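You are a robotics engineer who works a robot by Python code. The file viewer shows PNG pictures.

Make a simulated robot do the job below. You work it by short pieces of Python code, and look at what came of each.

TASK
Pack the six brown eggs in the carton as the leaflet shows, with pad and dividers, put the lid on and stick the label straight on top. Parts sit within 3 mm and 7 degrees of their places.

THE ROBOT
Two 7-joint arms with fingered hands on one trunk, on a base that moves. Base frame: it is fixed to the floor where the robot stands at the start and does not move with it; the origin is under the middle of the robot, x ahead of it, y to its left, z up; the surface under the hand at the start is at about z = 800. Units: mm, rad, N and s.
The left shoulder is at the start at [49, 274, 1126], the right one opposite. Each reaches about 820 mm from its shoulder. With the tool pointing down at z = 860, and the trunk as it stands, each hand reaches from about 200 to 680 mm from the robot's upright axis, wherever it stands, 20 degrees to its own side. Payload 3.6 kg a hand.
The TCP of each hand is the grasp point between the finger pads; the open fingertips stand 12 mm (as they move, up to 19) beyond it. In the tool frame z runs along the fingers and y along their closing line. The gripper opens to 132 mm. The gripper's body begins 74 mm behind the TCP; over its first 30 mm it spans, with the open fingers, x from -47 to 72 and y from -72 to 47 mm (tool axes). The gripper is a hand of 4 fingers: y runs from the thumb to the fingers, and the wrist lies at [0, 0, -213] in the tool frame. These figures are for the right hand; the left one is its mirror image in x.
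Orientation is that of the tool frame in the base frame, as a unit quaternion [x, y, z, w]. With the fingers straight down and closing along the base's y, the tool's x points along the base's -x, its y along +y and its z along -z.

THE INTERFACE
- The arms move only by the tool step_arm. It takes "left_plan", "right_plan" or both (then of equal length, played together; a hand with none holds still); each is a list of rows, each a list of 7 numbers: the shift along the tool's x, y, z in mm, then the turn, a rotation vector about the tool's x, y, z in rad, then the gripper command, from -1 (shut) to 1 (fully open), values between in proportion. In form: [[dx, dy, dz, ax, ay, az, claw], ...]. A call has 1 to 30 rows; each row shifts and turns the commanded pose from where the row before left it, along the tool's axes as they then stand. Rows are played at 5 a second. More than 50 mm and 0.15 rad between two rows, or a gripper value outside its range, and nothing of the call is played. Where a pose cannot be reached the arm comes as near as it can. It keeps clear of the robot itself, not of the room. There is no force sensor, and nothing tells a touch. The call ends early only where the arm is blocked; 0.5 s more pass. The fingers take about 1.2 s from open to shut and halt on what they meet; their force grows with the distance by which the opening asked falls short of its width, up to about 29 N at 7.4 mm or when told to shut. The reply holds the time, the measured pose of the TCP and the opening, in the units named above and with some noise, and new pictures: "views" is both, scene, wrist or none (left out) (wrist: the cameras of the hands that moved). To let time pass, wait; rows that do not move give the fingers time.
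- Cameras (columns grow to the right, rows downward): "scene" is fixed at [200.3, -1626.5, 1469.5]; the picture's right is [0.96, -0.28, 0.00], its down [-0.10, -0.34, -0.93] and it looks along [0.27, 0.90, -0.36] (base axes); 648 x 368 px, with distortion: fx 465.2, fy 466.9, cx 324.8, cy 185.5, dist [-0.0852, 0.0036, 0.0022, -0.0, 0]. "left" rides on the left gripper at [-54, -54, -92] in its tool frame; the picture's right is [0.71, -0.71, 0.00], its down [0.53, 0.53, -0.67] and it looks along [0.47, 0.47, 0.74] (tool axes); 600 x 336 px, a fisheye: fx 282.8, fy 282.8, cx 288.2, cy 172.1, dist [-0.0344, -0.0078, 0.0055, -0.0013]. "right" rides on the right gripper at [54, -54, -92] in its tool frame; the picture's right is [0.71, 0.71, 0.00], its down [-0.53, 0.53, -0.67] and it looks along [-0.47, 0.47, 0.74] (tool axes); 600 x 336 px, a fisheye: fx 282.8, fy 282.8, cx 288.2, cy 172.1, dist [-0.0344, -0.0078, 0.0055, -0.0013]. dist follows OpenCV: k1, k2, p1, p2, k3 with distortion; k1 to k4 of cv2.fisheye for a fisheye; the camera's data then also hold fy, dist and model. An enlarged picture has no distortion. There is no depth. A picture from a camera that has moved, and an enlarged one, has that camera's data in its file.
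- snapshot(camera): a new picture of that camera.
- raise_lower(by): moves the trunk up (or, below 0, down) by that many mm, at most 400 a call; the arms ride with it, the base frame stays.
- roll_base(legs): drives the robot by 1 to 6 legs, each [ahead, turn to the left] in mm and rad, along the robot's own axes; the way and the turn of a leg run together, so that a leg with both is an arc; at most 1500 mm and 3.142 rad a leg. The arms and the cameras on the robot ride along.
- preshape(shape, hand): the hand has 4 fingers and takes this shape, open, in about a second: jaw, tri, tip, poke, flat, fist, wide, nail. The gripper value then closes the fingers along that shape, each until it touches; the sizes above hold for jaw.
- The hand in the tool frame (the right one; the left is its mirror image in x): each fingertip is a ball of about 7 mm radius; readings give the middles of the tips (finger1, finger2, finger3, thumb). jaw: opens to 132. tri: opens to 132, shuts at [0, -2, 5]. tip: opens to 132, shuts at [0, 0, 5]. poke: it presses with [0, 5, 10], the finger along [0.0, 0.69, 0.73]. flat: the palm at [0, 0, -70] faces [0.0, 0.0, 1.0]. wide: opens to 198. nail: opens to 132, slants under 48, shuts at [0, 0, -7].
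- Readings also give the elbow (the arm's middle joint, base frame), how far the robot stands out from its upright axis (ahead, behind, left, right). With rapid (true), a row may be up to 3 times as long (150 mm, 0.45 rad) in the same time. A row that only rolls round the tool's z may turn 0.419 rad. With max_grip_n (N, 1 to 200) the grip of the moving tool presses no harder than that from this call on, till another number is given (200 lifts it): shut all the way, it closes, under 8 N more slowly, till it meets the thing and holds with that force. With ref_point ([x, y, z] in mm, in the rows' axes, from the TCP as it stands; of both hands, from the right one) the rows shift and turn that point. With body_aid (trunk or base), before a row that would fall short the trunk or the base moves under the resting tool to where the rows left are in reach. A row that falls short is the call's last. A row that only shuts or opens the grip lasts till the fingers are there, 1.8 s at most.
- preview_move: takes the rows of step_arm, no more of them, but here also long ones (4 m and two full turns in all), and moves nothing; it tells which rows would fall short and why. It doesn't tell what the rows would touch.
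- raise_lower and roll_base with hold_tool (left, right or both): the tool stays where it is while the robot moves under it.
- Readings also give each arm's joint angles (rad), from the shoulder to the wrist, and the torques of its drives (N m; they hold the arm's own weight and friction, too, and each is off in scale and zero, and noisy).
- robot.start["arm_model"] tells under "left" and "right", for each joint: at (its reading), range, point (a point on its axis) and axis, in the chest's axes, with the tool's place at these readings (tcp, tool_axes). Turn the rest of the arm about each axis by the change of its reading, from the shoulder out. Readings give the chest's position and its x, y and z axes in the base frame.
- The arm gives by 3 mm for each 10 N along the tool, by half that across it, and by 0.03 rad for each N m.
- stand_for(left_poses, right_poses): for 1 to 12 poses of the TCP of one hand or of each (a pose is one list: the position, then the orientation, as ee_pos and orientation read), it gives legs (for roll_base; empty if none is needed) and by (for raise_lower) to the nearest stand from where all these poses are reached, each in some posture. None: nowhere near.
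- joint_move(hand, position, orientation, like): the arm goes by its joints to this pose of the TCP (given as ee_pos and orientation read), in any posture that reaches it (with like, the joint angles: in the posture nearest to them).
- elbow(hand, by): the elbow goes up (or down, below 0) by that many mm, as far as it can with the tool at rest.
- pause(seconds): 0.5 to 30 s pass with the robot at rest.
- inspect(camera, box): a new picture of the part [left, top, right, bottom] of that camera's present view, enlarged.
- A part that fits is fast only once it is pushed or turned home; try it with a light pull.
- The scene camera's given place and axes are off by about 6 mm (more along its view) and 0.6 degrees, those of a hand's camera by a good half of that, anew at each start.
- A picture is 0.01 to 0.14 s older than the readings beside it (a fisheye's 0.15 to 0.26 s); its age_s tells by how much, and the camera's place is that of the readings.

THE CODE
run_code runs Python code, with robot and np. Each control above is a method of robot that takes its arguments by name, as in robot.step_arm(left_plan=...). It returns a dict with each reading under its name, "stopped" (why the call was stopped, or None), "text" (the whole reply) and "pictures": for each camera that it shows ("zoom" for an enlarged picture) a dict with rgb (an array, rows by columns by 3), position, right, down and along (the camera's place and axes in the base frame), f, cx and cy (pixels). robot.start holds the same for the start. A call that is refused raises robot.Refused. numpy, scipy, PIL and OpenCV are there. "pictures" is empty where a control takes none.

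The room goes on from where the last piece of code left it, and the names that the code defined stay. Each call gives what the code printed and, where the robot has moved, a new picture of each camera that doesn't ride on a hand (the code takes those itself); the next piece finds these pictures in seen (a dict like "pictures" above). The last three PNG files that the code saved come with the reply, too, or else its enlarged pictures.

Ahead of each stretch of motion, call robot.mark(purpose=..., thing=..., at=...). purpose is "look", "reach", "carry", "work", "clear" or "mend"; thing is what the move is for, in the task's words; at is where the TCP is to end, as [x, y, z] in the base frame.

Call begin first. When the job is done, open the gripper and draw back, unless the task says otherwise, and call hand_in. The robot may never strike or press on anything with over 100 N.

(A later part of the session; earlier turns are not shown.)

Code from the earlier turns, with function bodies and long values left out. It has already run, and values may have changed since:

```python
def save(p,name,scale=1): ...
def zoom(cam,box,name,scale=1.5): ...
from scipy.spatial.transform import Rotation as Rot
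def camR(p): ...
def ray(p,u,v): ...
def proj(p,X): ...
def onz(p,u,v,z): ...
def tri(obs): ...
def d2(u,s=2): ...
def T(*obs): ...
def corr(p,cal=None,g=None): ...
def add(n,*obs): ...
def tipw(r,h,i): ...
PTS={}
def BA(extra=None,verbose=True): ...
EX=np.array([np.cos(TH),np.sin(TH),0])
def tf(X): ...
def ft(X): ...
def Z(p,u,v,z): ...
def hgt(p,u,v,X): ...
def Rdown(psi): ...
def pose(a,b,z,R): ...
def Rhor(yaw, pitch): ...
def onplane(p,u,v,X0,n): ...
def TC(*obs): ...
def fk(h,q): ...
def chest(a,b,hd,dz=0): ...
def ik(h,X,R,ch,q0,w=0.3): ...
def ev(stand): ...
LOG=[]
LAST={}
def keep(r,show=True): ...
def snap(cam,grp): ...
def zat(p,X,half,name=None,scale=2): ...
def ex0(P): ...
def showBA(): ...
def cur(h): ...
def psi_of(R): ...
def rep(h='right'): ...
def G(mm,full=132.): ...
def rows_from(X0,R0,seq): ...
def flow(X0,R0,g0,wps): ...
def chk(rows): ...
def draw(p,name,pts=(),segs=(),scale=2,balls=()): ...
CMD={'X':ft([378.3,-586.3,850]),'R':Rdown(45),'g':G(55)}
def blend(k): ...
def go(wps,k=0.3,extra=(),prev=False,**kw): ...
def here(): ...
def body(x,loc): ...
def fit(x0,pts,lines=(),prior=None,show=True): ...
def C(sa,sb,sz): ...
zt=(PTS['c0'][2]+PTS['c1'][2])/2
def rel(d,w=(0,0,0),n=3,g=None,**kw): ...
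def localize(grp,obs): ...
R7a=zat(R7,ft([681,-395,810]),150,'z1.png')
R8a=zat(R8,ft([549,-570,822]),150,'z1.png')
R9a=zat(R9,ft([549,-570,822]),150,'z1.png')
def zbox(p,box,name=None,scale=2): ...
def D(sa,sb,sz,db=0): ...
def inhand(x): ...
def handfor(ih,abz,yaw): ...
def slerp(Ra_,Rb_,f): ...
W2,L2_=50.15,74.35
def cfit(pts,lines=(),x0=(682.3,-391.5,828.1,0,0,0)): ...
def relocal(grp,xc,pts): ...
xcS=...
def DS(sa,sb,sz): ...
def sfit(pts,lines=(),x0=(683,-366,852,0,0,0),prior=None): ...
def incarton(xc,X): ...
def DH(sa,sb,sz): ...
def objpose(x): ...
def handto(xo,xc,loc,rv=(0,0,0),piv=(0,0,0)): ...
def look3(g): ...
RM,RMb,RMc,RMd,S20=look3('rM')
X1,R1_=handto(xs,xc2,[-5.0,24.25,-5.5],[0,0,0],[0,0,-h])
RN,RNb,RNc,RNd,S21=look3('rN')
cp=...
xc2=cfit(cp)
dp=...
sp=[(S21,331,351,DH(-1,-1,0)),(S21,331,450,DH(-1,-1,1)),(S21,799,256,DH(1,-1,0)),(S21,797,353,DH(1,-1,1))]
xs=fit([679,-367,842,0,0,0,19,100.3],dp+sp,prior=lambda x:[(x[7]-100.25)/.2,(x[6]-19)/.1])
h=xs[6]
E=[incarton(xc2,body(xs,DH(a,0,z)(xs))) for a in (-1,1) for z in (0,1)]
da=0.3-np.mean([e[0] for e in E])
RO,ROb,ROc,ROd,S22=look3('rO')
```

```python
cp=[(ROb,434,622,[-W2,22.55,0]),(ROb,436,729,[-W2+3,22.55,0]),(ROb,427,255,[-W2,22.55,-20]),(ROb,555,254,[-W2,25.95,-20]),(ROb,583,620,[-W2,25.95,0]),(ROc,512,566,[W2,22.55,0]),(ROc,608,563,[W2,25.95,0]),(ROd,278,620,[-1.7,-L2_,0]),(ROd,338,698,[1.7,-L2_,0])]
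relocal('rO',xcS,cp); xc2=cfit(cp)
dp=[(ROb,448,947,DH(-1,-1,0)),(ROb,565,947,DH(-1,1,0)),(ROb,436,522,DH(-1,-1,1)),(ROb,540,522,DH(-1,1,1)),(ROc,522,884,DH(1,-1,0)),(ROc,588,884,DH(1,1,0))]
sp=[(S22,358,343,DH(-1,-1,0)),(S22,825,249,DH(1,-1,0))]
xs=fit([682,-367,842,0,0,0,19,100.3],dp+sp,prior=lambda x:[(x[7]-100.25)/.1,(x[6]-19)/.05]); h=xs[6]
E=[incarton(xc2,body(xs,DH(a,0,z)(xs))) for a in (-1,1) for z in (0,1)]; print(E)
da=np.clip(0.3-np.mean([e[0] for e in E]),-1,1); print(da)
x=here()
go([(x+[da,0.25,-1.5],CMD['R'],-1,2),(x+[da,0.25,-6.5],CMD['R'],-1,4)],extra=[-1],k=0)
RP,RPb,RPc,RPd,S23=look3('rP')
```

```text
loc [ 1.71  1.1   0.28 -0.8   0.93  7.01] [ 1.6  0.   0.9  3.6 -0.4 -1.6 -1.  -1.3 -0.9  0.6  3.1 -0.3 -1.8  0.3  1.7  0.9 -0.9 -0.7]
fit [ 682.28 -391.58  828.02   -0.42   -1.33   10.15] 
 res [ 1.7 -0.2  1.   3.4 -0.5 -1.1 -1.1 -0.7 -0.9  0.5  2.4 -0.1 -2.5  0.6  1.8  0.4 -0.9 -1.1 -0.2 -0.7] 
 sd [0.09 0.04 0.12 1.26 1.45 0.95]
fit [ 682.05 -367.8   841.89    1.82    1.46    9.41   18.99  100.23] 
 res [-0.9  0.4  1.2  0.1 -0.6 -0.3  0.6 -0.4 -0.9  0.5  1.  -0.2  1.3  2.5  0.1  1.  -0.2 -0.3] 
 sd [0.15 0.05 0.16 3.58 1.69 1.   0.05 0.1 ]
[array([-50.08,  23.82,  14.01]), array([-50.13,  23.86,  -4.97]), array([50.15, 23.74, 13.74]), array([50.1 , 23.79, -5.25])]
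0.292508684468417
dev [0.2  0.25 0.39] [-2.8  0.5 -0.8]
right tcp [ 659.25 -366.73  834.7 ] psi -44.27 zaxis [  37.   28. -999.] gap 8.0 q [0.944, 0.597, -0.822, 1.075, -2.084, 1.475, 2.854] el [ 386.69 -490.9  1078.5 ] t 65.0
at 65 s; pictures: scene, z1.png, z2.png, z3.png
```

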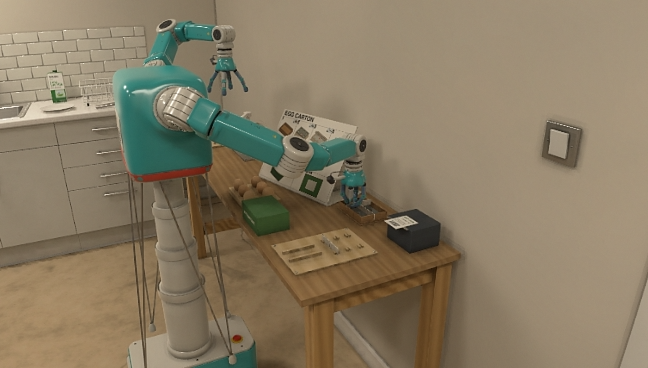

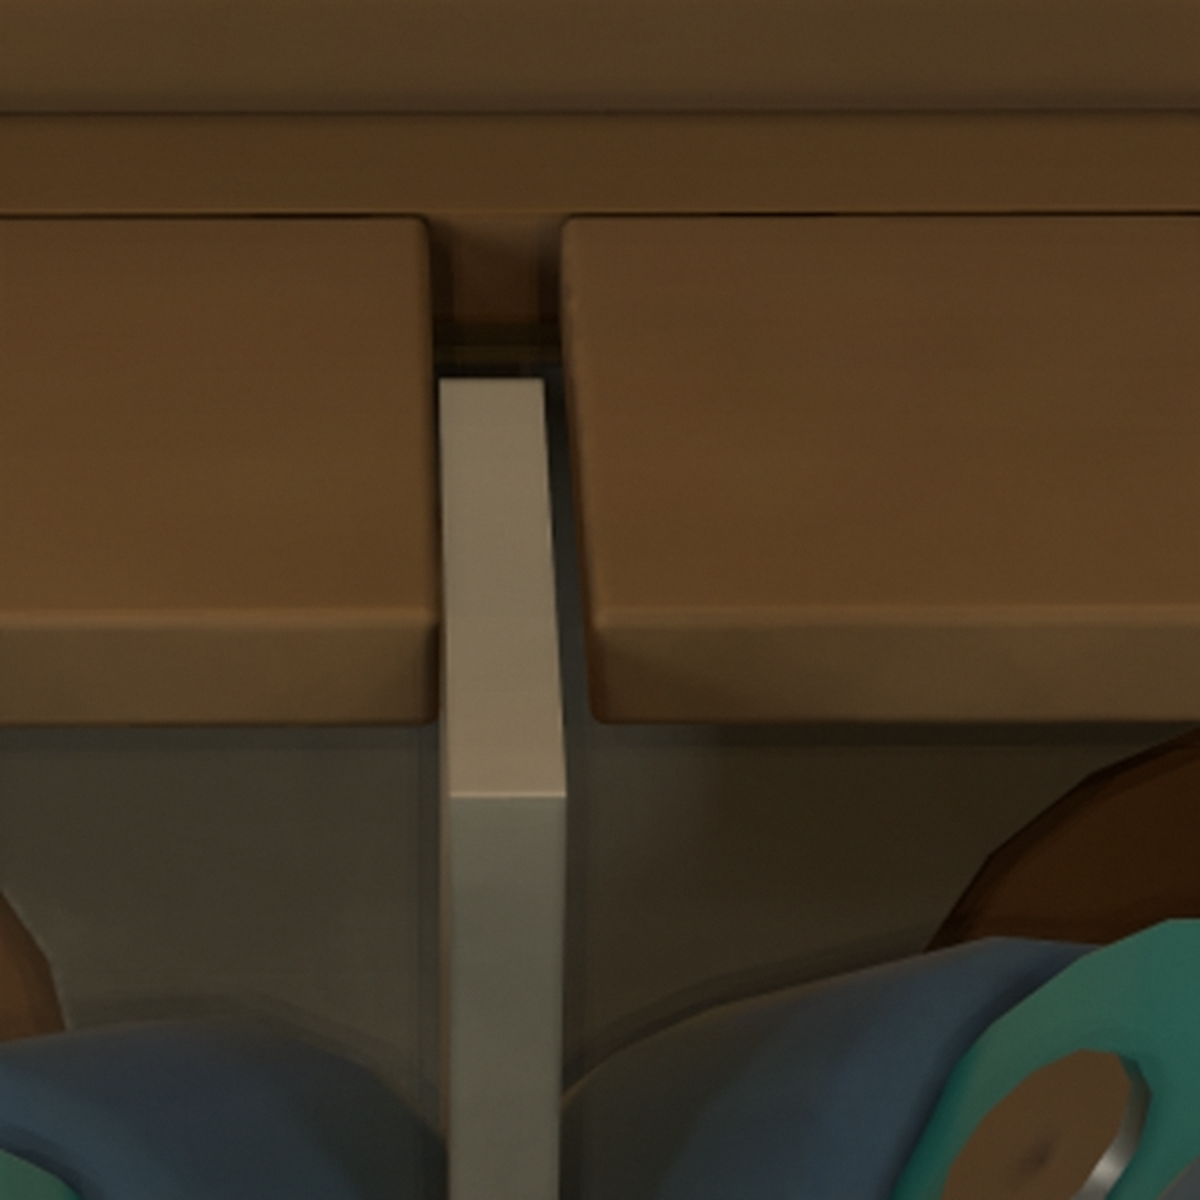

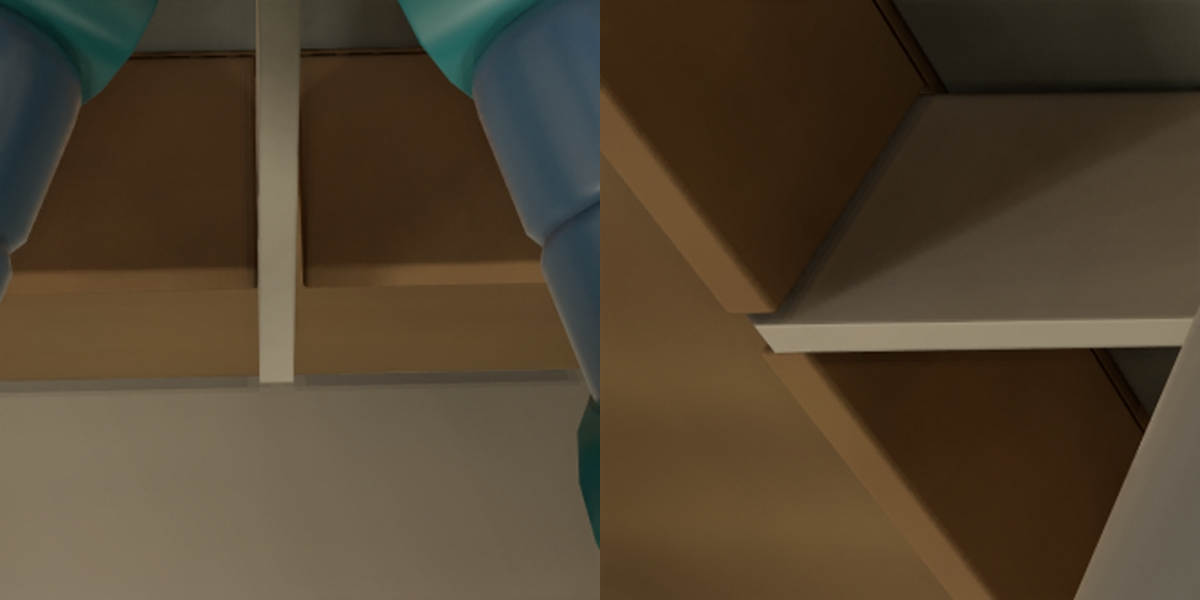

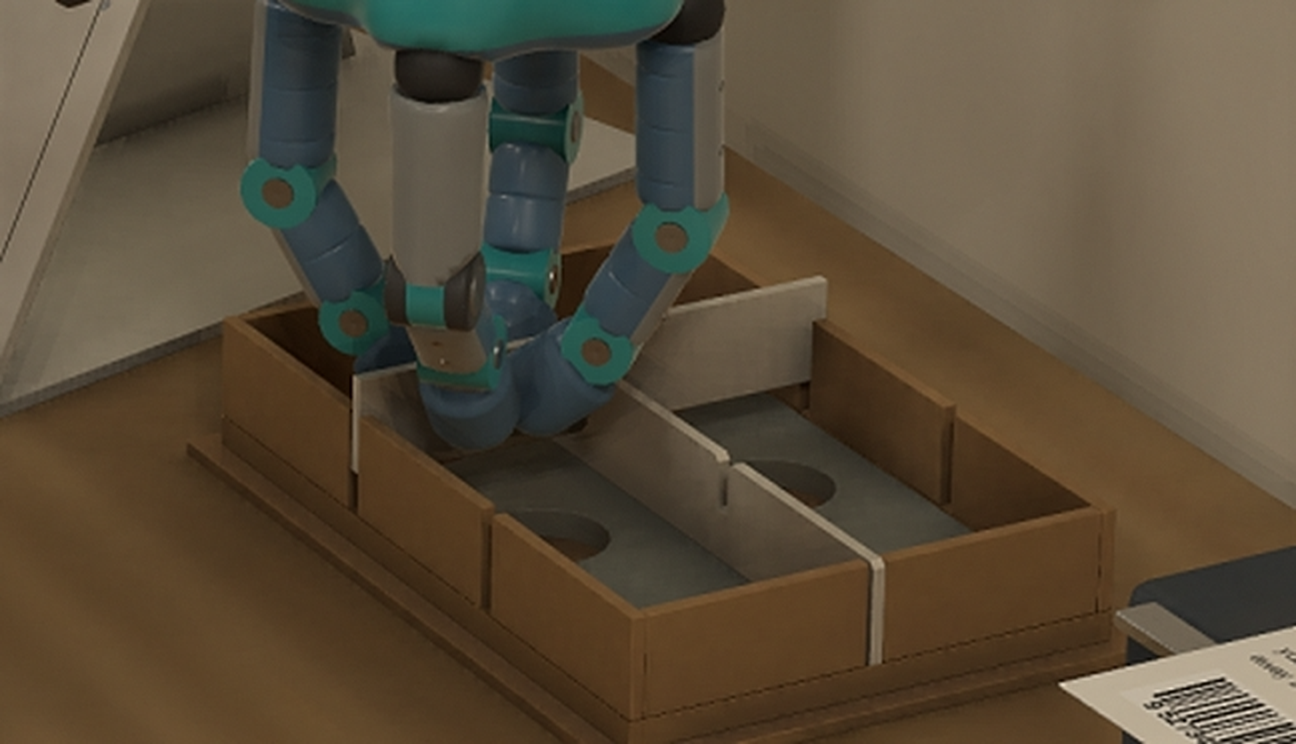

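```python
rel([0,0,-7.3],n=4,extra=[-1],k=0)
RQ,RQb,RQc,RQd,S24=look3('rQ')
```

```text
dev [ 1.02  0.31 -0.31] [-2.8  0.5 -0.8]
right tcp [ 660.07 -366.67  826.7 ] psi -44.27 zaxis [  37.   28. -999.] gap 8.1 q [0.939, 0.586, -0.827, 1.054, -2.087, 1.459, 2.845] el [ 387.57 -489.94 1073.7 ] t 66.5
at 67 s; pictures: scene, z1.png, z2.png, z3.png
```

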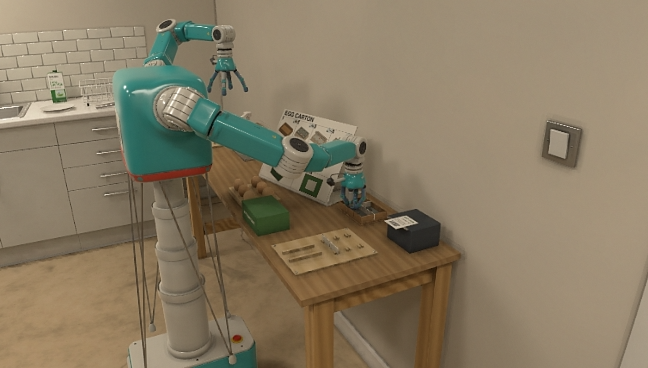

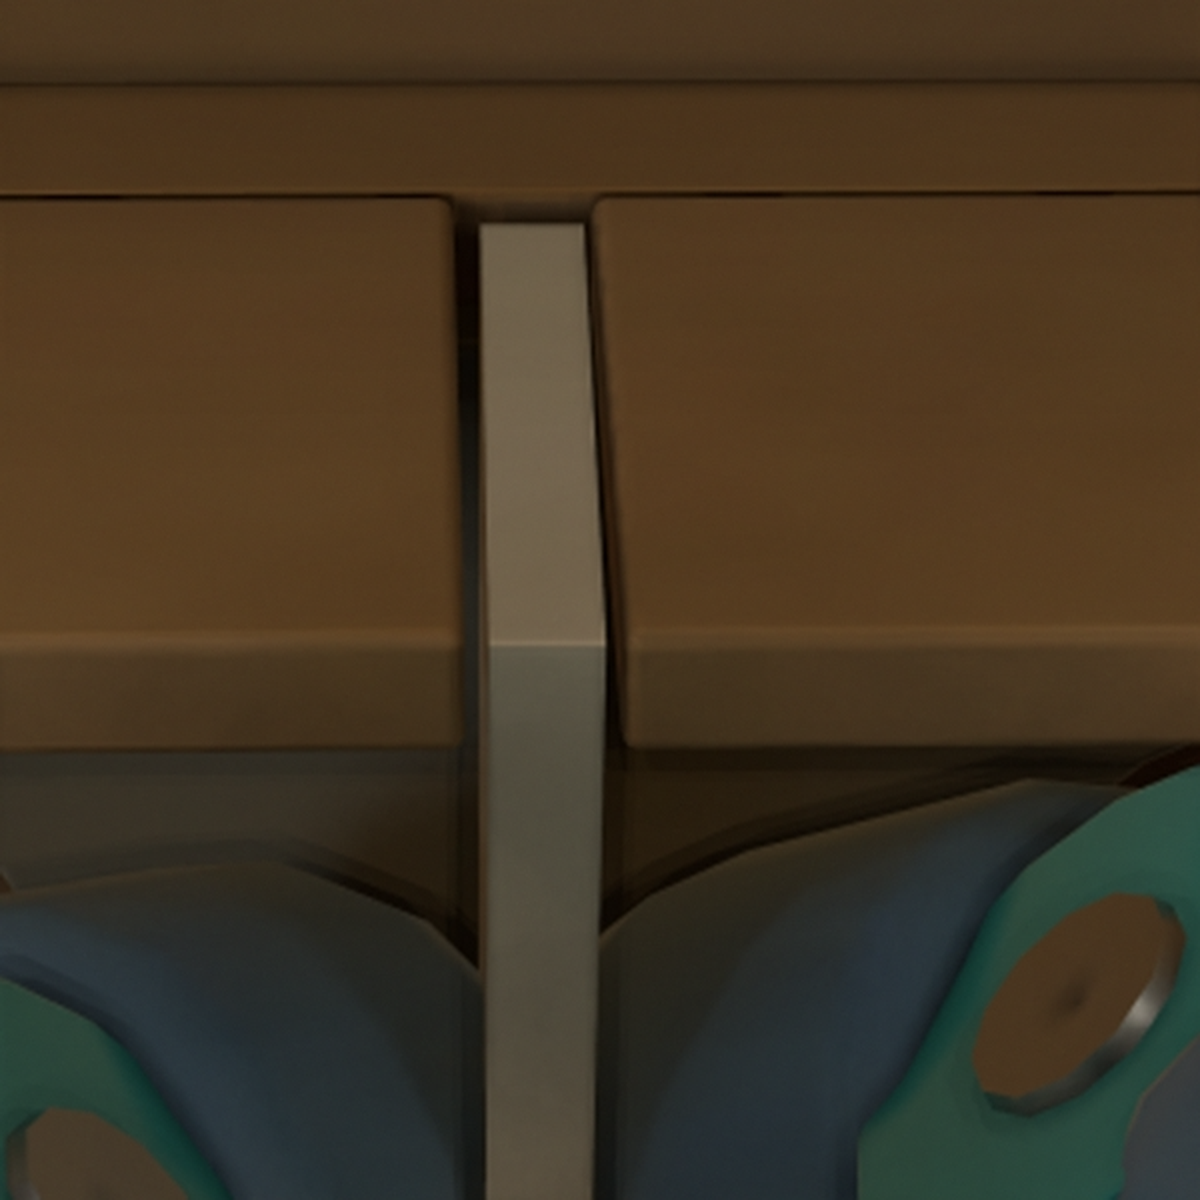

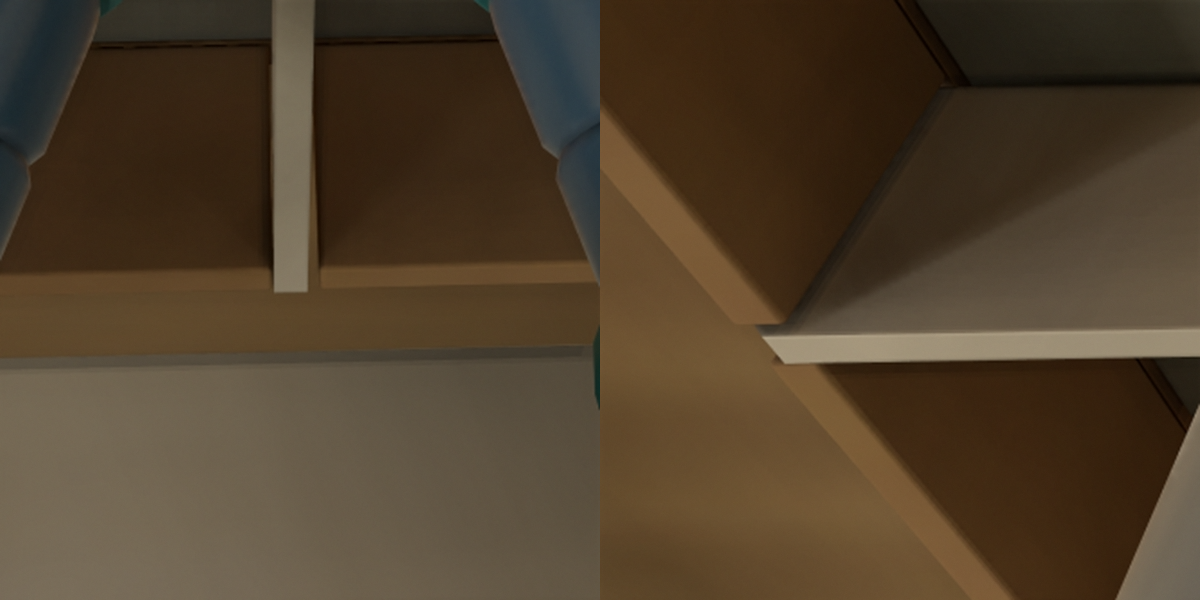

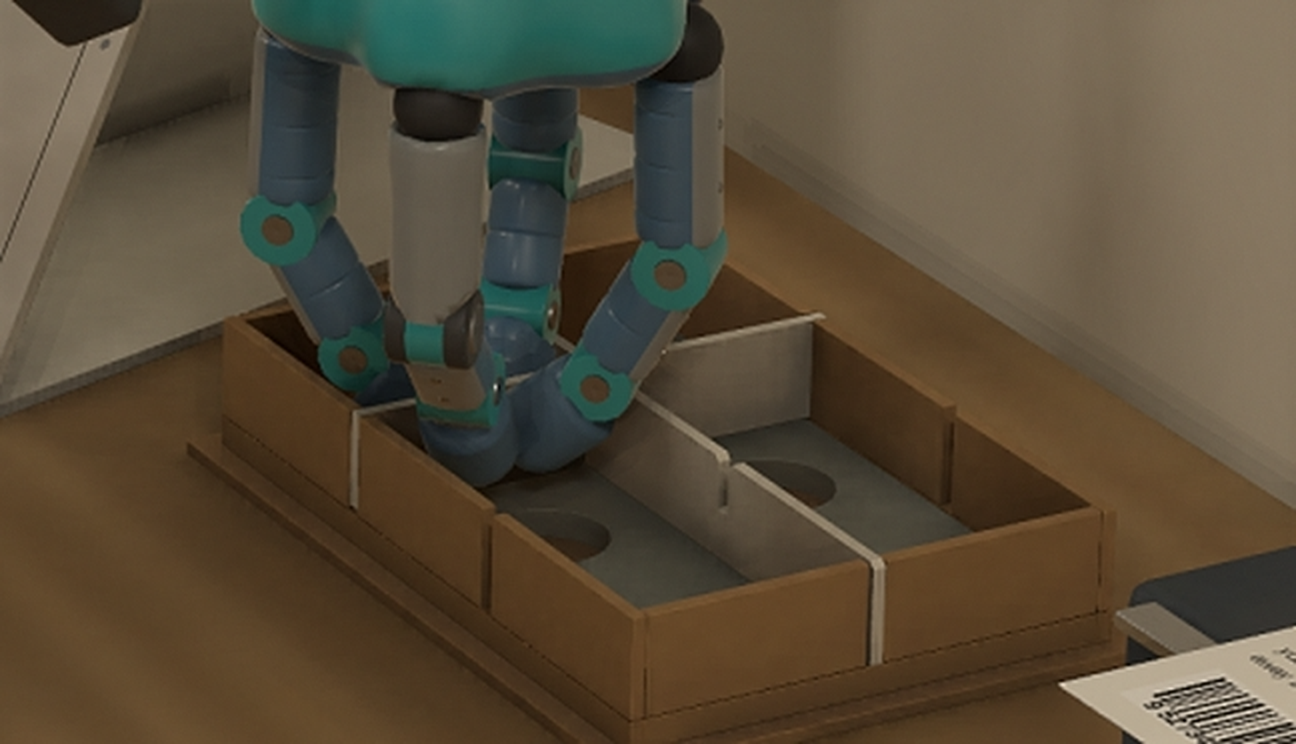

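```python
x=here(); R_=CMD['R']
robot.mark(purpose='clear',thing='short divider',at=[float(v) for v in ft([x[0],x[1],855])])
go([],extra=[G(14)],k=0); print(LAST['right_fingertips'])
dd=tf((PTS['d1a']+PTS['d1b'])/2); T_=np.array([dd[0],dd[1]-22,827.3])
robot.mark(purpose='reach',thing='short divider',at=[float(v) for v in ft(T_)])
wp=[([x[0],x[1],850],R_,G(14),3),([642,-388,868],slerp(R_,Rdown(45),0.12),G(18),3),(T_+[5,6,33],slerp(R_,Rdown(45),0.95),G(20),12),(T_+[0,0,18],Rdown(45),G(20),3),(T_,Rdown(45),G(20),4)]
s=go(wp,prev=True)
go(wp,extra=[G(20)],k=0.2)
RH=snap('right','rR'); RHa=zat(RH,ft([T_[0],T_[1],822]),110,'z1.png')
S=snap('scene','s'); S25=zat(S,ft([682,-385,825]),20,'z3.png')
```

```text
dev [ 1.12  0.29 -0.31] [-4.5  1.5 -2.8]
right tcp [ 660.17 -366.69  826.7 ] psi -44.38 zaxis [  36.   26. -999.] gap 12.1 q [0.939, 0.586, -0.827, 1.054, -2.089, 1.459, 2.845] el [ 387.57 -489.94 1073.7 ] t 67.3
[[11.3, 0.2, 3.7], [0.4, 9.5, 4.8], [-10.2, -0.3, 3.8], [0.2, -10.5, 3.9]]
rows 25 max step 27.8 max turn 0.134
every row is in reach
right fingertips at the last pose, as now bent (base frame): [[557.0, -502.0, 823.0], [555.0, -487.0, 822.0], [569.0, -485.0, 823.0], [572.0, -499.0, 823.0]]
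dev [ 0.08 -0.76  0.1 ] [ 0.1  6.3 -1.4]
right tcp [ 469.7  -583.74  827.4 ] psi 44.92 zaxis [   -6.     0. -1000.] gap 20.0 q [0.431, 1.354, -0.784, 1.717, -1.81, 1.23, 1.22] el [ 213.02 -670.09 1140.9 ] t 72.7
at 73 s; pictures: scene, z1.png, z3.png
```

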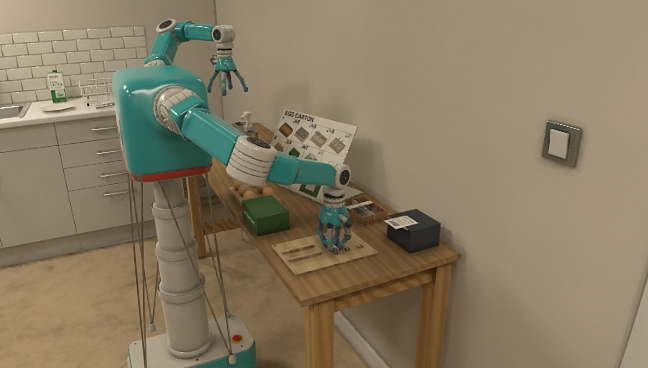

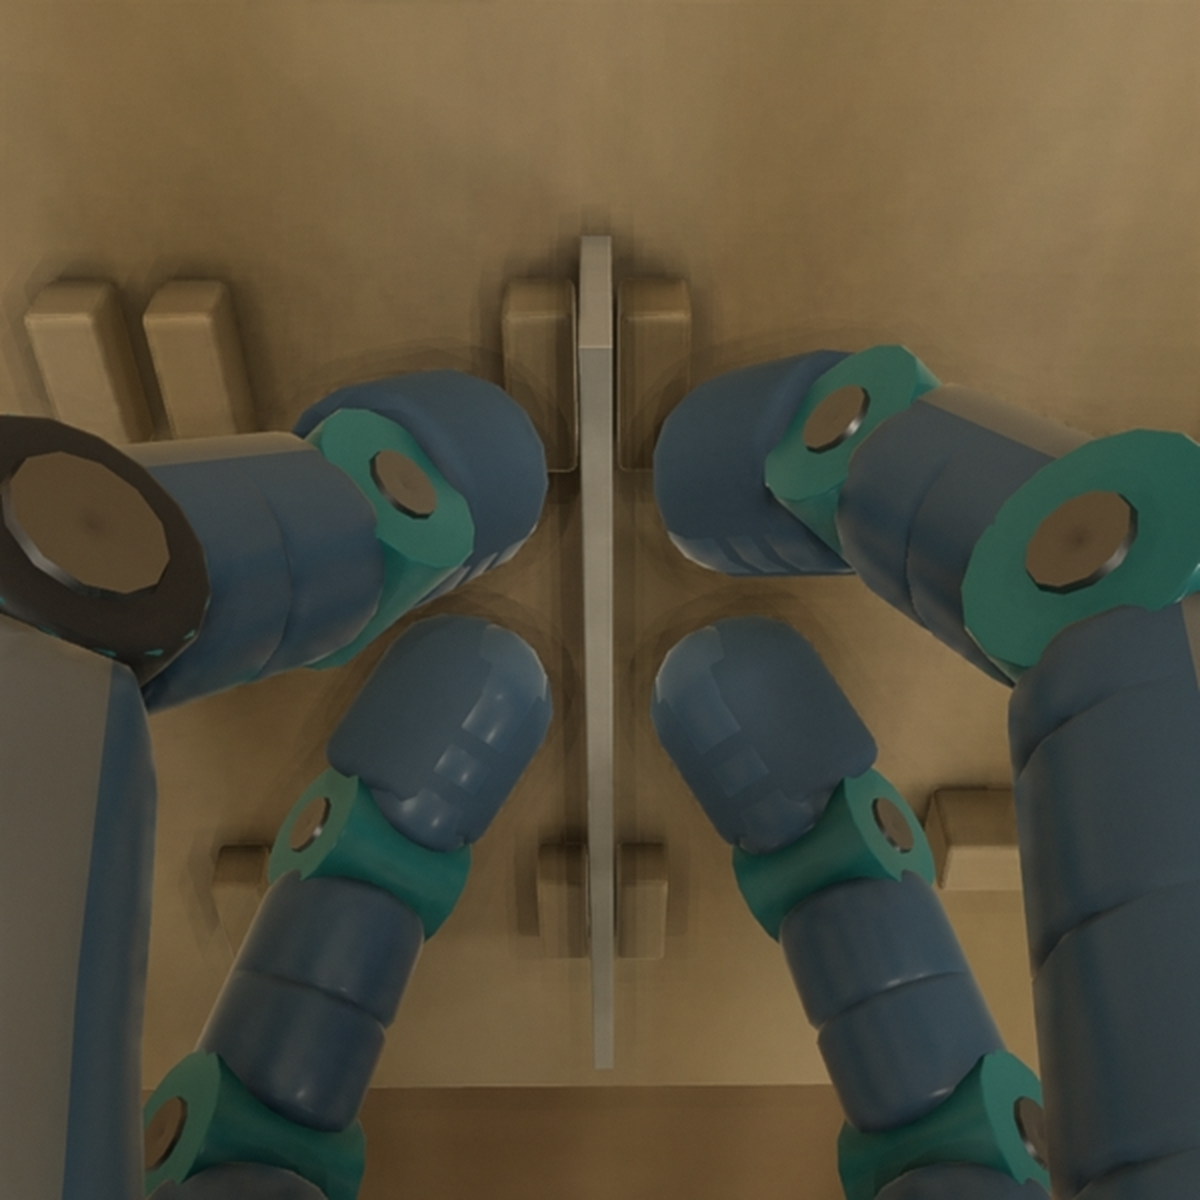

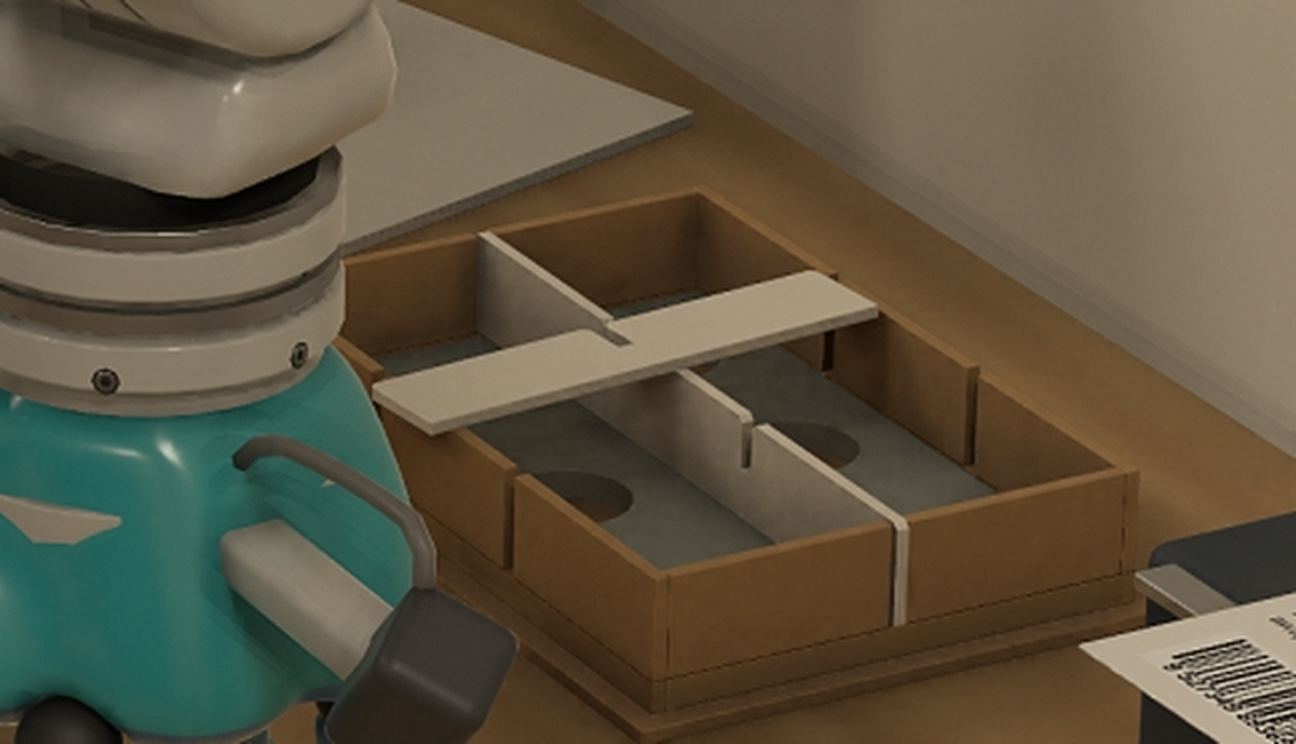

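```python
print('plate',[tf(Z(S25,u,v,830.7)) for u,v in [(374,384),(432,426),(815,271),(878,309),(592,327),(610,324)]])
xcS=fit([682.3,-391.5,828.1,0,0,0],[(S25,662,578,[-W2,-L2_,0]),(S25,1139,471,[W2,-L2_,0]),(S25,700,186,[W2,L2_,0]),(S25,658,680,[-W2,-L2_,-19.8])],prior=lambda x:[x[3]/.01,x[4]/.01,(x[2]-828.1)/.01])
def toolpt(p,L,u,v,ax,val):
    X=np.array(L['right_ee_pos']); R=Rot.from_quat(L['right_orientation']); o,d=ray(corr(p,None,np.zeros(6)),d2(u),d2(v)); o=R.inv().apply(o-X); d=R.inv().apply(d); return o+d*(val-o[ax])/d[ax]
def logat(t): return [L for L in LOG if abs(L['t']-t)<0.06][-1]
for nm,p,t,f1,th in [('open26',R8a,30.3,[(765,548),(922,628)],[(445,590),(240,615)]),('open55',R7a,26.4,[(874,274),(1048,381)],[(340,315),(91,363)]),('shut',R9a,32.0,[(692,605),(831,677)],[(529,645),(352,670)])]:
    L=logat(t); print(nm,L['right_fingertips'][0],'f1',[toolpt(p,L,u,v,1,-8) for u,v in f1],'thumb',[toolpt(p,L,u,v,0,8) for u,v in th])
L3=snap('left','l3'); L3a=zat(L3,ft([682,-385,828]),26,'z1.png')
save(RH,'r.png',2)
```

```text
plate [array([ 627.64, -375.97,  830.7 ]), array([ 627.83, -397.04,  830.7 ]), array([ 726.88, -367.59,  830.7 ]), array([ 727.77, -388.22,  830.7 ]), array([ 676.22, -371.43,  830.7 ]), array([ 679.89, -371.73,  830.7 ])]
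fit [ 683.41 -391.54  828.1    -0.      0.     12.11] 
 res [-0.6  0.3  0.8 -1.6 -0.  -0.2 -0.1  0.8 -0.   0.  -0. ] 
 sd [0.35 0.48 0.01 0.01 0.01 2.61]
open26 [20.5, 0.1, 5.9] f1 [array([33.21, -8.  , -8.09]), array([ 44.19,  -8.  , -32.96])] thumb [array([  8.  , -30.75, -13.56]), array([  8.  , -47.09, -34.12])]
open55 [34.0, -0.3, 4.9] f1 [array([46.26, -8.  , -9.16]), array([ 53.39,  -8.  , -34.89])] thumb [array([  8.  , -41.92, -11.81]), array([  8.  , -55.47, -35.25])]
shut [8.6, 0.0, 4.7] f1 [array([22.03, -8.  , -7.6 ]), array([ 35.27,  -8.  , -31.57])] thumb [array([  8.  , -19.94, -13.14]), array([  8.  , -37.85, -32.87])]
at 73 s; pictures: z1.png, r.png
```

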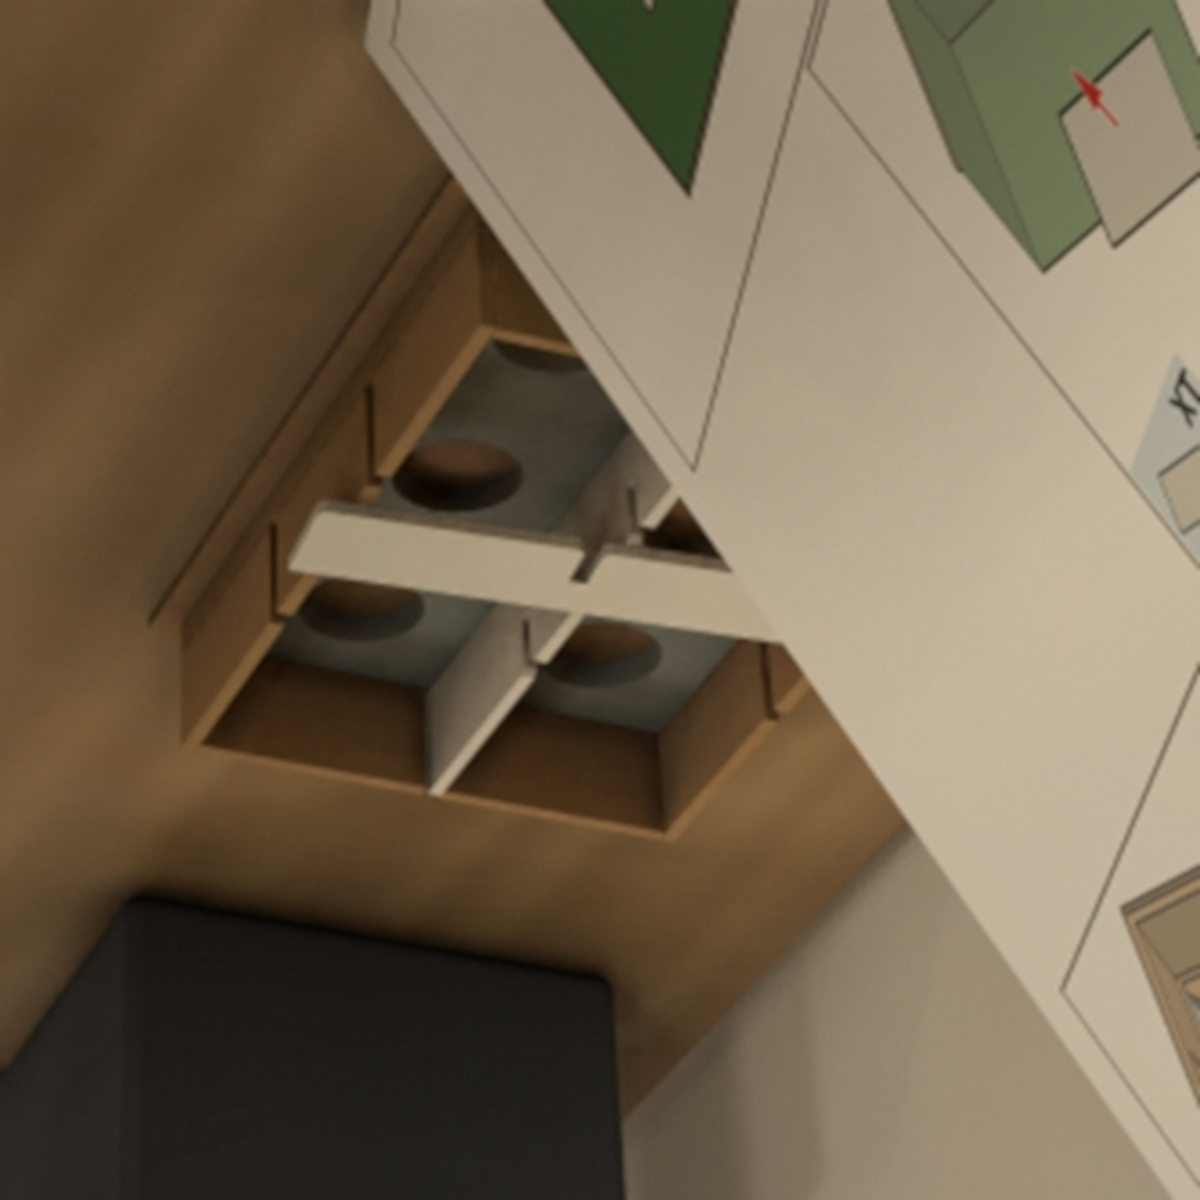

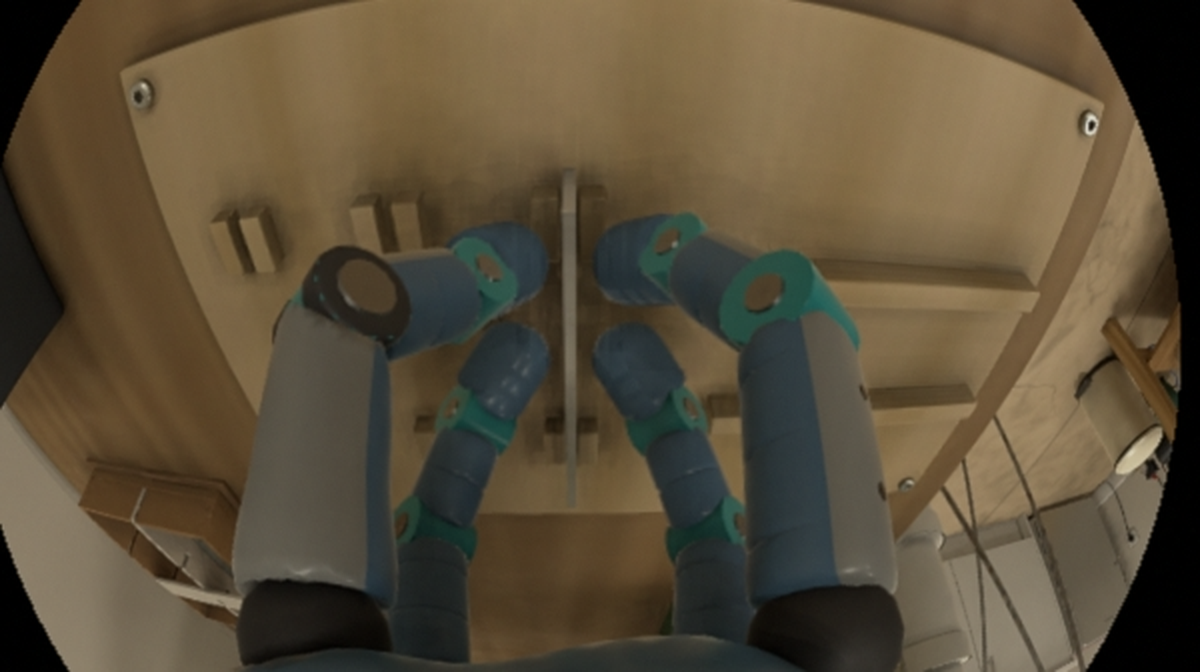

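```python
def Rtilt(psi,th,yaw=0):
    return Rot.from_rotvec([0,0,np.radians(yaw)])*Rot.from_rotvec(EX*np.radians(th))*Rdown(psi)
def longprev(poses):
    seq=[(ft(p),R,0.0) for p,R in poses]; r=robot.preview_move(right_plan=rows_from(CMD['X'],CMD['R'],seq)); print(r['text'])
x=here()
for psi in (135,-45):
    Rt_=Rtilt(psi,35,5); print(psi,tf(Rt_.apply([0,0,1])))
    longprev([([x[0],x[1],870],Rdown(45)),([684,-400,875],Rt_),([684,-391.7,835.4],Rt_),([684,-378,850],Rt_)])
    for dz in (108,40,0):
        q,e,el=ik('right',ft([684,-391.7,835.4]),Rt_,chest(96,-94,0,dz),[1.0,0.6,-0.9,0.9,-1.7,1.4,1.1-np.radians(psi-45)]); print(dz,q,round(e,1),el)
```

```text
135 [-0.05  0.57 -0.82]
right hand would fall short: row 3, 4 (row 3: the arm is stretched; short by 37.0 mm and 0.0 rad; the last pose is in reach with the trunk moved by -50.0 mm; with body_aid the robot looks for a place from which the rows are in reach)
right fingertips at the last pose, as now bent (base frame): [[752.0, -257.0, 839.0], [730.0, -264.0, 839.0], [724.0, -245.0, 853.0], [747.0, -239.0, 852.0]]
108 [ 1.19  0.53 -1.42  0.19 -0.78  1.39 -1.19] 0.2 [ 431.2  -445.87 1109.73]
40 [ 1.21  0.8  -1.28  0.71 -0.94  1.33 -0.9 ] 0.0 [ 414.96 -520.29 1084.5 ]
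0 [ 1.27  0.88 -1.31  0.81 -0.9   1.35 -0.84] 0.0 [ 412.11 -534.01 1069.81]
-45 [-0.05  0.57 -0.82]
right hand would fall short: row 3, 4 (row 3: the arm is stretched; short by 37.0 mm and 0.0 rad; the last pose is in reach with the trunk moved by -50.0 mm; with body_aid the robot looks for a place from which the rows are in reach)
right fingertips at the last pose, as now bent (base frame): [[725.0, -245.0, 852.0], [748.0, -239.0, 853.0], [753.0, -258.0, 839.0], [730.0, -263.0, 839.0]]
108 [ 1.19  0.53 -1.44  0.19 -0.76  1.39  1.95] 0.2 [ 431.21 -445.86 1109.75]
40 [ 1.28  0.81 -1.5   0.71 -0.74  1.28  2.19] 0.0 [ 419.35 -518.22 1099.42]
0 [ 1.37  0.89 -1.57  0.81 -0.68  1.28  2.24] 0.0 [ 416.89 -530.11 1089.88]
at 73 s; pictures: scene
```

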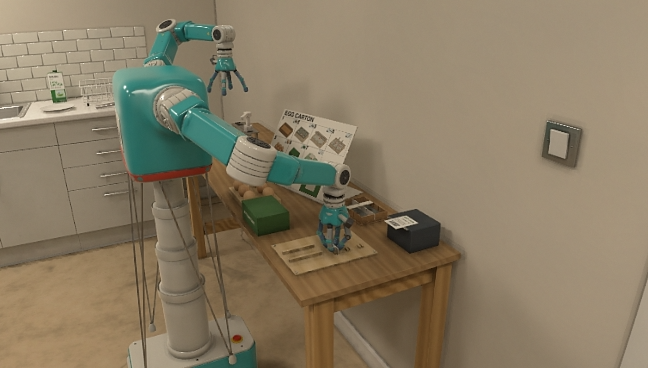

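```python
Rt_=Rtilt(-45,35,5); x=here(); R_=CMD['R']
robot.mark(purpose='mend',thing='short divider',at=[float(v) for v in ft([684,-381,835.4])])
wp=[([x[0],x[1],850],R_,G(24),3),([490,-562,880],slerp(R_,Rt_,0.12),G(30),3),([672,-412,880],slerp(R_,Rt_,0.95),G(38),13),([684,-398,868],Rt_,G(38),4)]
s=go(wp,prev=True); go(wp,k=0)
r=keep(robot.raise_lower(by=-70,hold_tool='both')); rep(); print(tf(cur('right')[0]-CMD['X']),LAST['right_fingertips'])
RS=snap('right','rS'); RSa=zat(RS,ft([675,-385,832]),130,'z1.png')
S=snap('scene','s'); S26=zat(S,ft([682,-395,850]),26,'z3.png')
```

```text
rows 23 max step 22.7 max turn 0.127
every row is in reach
right fingertips at the last pose, as now bent (base frame): [[729.0, -265.0, 870.0], [751.0, -258.0, 871.0], [756.0, -277.0, 857.0], [733.0, -283.0, 857.0]]
dev [-2.06  0.29  0.3 ] [-2.3 -2.1  0.4]
right tcp [ 681.94 -397.71  868.3 ] psi -45.58 zaxis [ -49.  570. -821.] gap 37.5 q [1.178, 0.483, -0.686, 0.117, -1.515, 1.508, 1.97] el [ 430.4  -440.29 1134.9 ] t 78.1
right tcp [ 682.04 -397.73  868.5 ] psi -45.70 zaxis [ -44.  569. -821.] gap 37.5 q [1.178, 0.483, -0.686, 0.117, -1.515, 1.508, 1.972] el [ 430.4  -440.29 1134.9 ] t 78.6
[-1.96  0.27  0.5 ] [[25.1, -0.4, 4.4], [-0.4, 25.6, 4.7], [-25.8, -0.1, 4.0], [0.7, -25.0, 5.4]]
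at 79 s; pictures: scene, z1.png, z3.png
```

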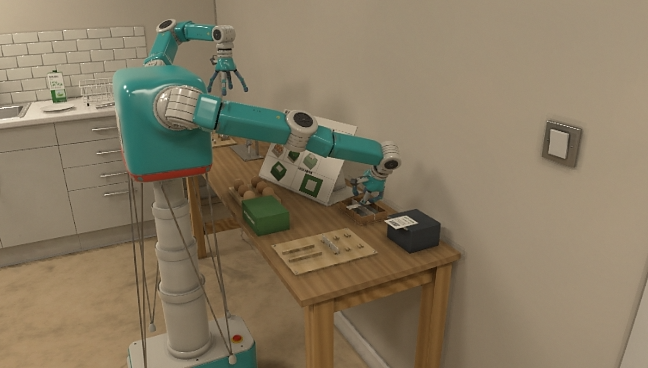

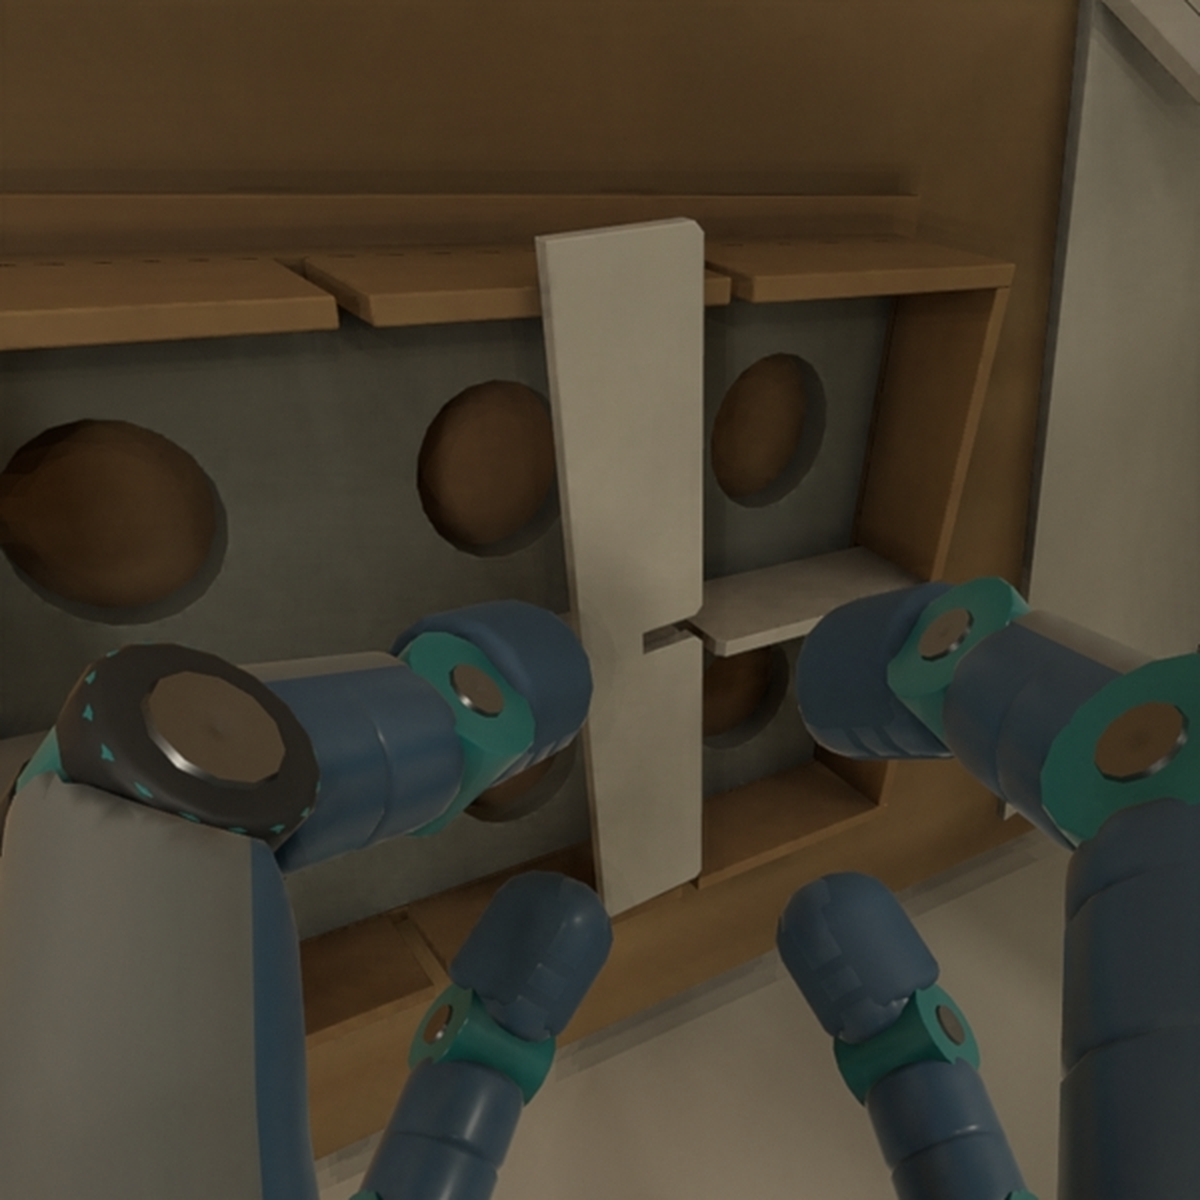

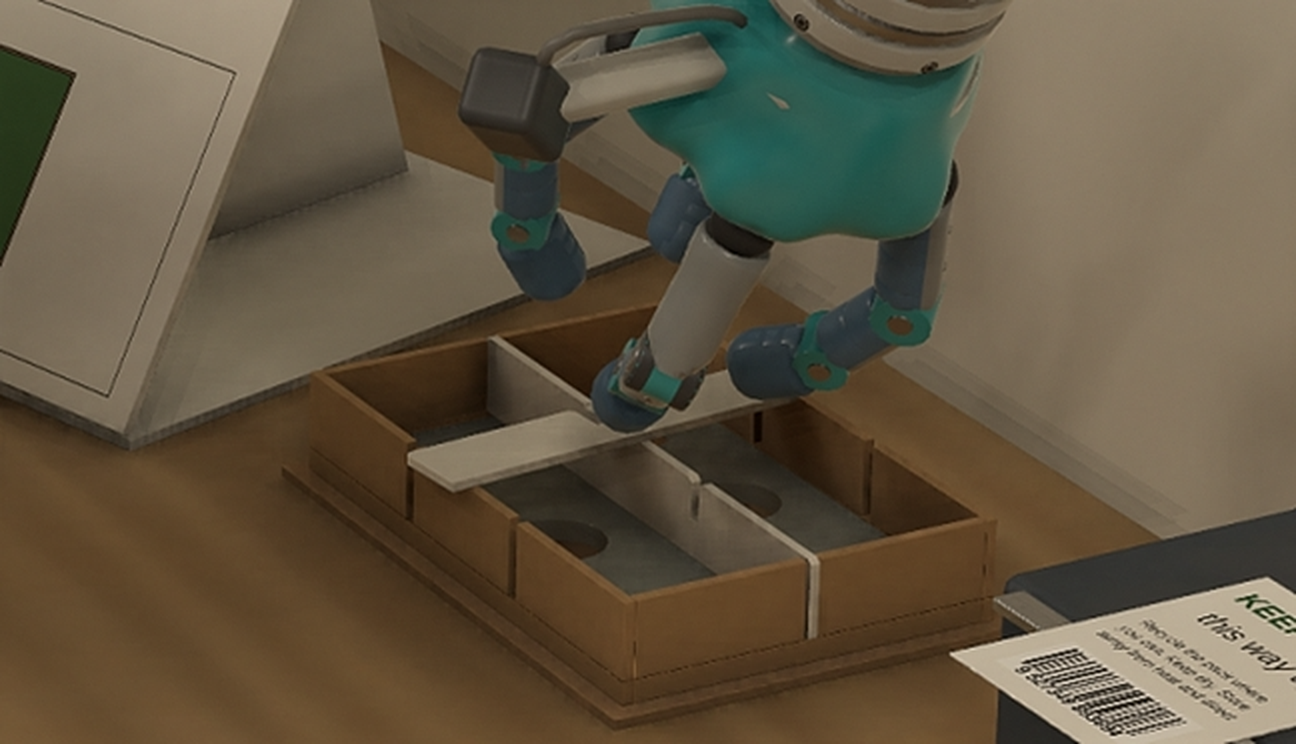

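```python
print(LOG[-1]['text'][:300], LAST['trunk travel left (down, up)'], LAST['chest position'])
cp=[(RSa,1015,266,[-W2,L2_,0]),(RSa,336,298,[-W2,-25.95,0]),(RSa,356,296,[-W2,-22.55,0]),(RSa,730,277,[-W2,22.55,0]),(RSa,747,277,[-W2,25.95,0]),(RSa,885,806,[W2,L2_,0]),(RSa,276,261,[-W2,-25.95,-20]),(RSa,303,260,[-W2,-22.55,-20])]
xcH=cfit(cp)
zz=xcH[2]+2.6
PL=[tf(Z(RSa,u,v,zz)) for u,v in [(543,242),(697,224),(611,918),(700,876)]]; print(PL,[incarton(xcH,ft(p)) for p in PL])
print('top edge line',tf(Z(RSa,543,242,zz)),tf(Z(RSa,580,620,zz)),'bottom',tf(Z(RSa,704,240,zz)),tf(Z(RSa,702,870,zz)))
print([tf(tipw(LAST,'right',i)) for i in range(4)])
```

```text
t: 78.6
left_ee_pos: [360.4, 266.9, 1159.7]
left_orientation: [0.991, -0.133, -0.001, 0.002]
left_finger_gap: 132.0
left_shape: jaw
left_fingertips: [[-73.1, -0.1, 5.2], [0.5, 73.0, 5.0], [73.1, -0.2, 5.1], [0.7, -73.6, 4.1]]
left_joint angles: [2.072, 1.585, -1.627, 2.293, -1.038, 1.52, 2.192]
left [-484.0, 192.0] [111.9, -77.4, 1207.1]
fit [ 682.34 -391.75  826.05    1.1    -0.23    5.69] 
 res [-1.5 -2.   0.1  0.5  6.8  0.6 -0.5  0.2  2.  -0.4 -0.4  1.6 -1.8 -0.4  0.1 -0.5  0.5 -0.1] 
 sd [0.14 0.34 0.62 2.35 1.95 3.17]
[array([ 627.47, -396.22,  828.65]), array([ 626.07, -376.57,  828.65]), array([ 728.97, -386.08,  828.65]), array([ 727.42, -367.09,  828.65])] [array([-54.89,  -4.16,   2.62]), array([-56.17,  15.5 ,   2.6 ]), array([46.67,  5.41,  2.58]), array([45.23, 24.4 ,  2.56])]
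top edge line [ 627.47 -396.22  828.65] [ 671.24 -392.    828.65] bottom [ 627.64 -375.44  828.65] [ 726.12 -366.76  828.65]
[array([ 662.62, -382.45,  874.77]), array([ 698.87, -378.93,  874.88]), array([ 701.28, -408.91,  854.85]), array([ 664.92, -410.25,  854.18])]
at 79 s; pictures: none, as the robot has not moved
```

```python
print(LOG[-1]['text'][-500:]); print(LOG[-1]['stopped'])
longprev([([684,-392,845],Rt_),([684,-391.7,835.4],Rt_)])
```

```text
4]]
right_joint angles: [1.178, 0.483, -0.686, 0.117, -1.515, 1.508, 1.972]
right_joint torques: [18.0, 6.73, 0.74, 2.23, 0.48, 0.25, -0.02]
right_elbow: [500.0, -359.3, 1134.9]
right hand out of reach, approached as far as the arm can: row 1
trunk travel left (down, up): [-484.0, 192.0]
robot x, y, heading: [110.9, -75.8, 0.175]
stands out: [647.0, 258.0, 607.0, 481.0]
chest position: [111.9, -77.4, 1207.1]
chest axes: [[0.9849, 0.1725, -0.0138], [-0.1726, 0.985, 0.0], [0.0136, 0.0024, 0.9999]]
None
right hand would fall short: row 1, 2 (row 1: the arm is stretched; short by 17.0 mm and 0.0 rad; the last pose is in reach with the trunk moved by -50.0 mm; with body_aid the robot looks for a place from which the rows are in reach)
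right fingertips at the last pose, as now bent (base frame): [[719.0, -255.0, 842.0], [753.0, -246.0, 842.0], [760.0, -274.0, 822.0], [726.0, -283.0, 821.0]]
at 79 s; pictures: scene
```

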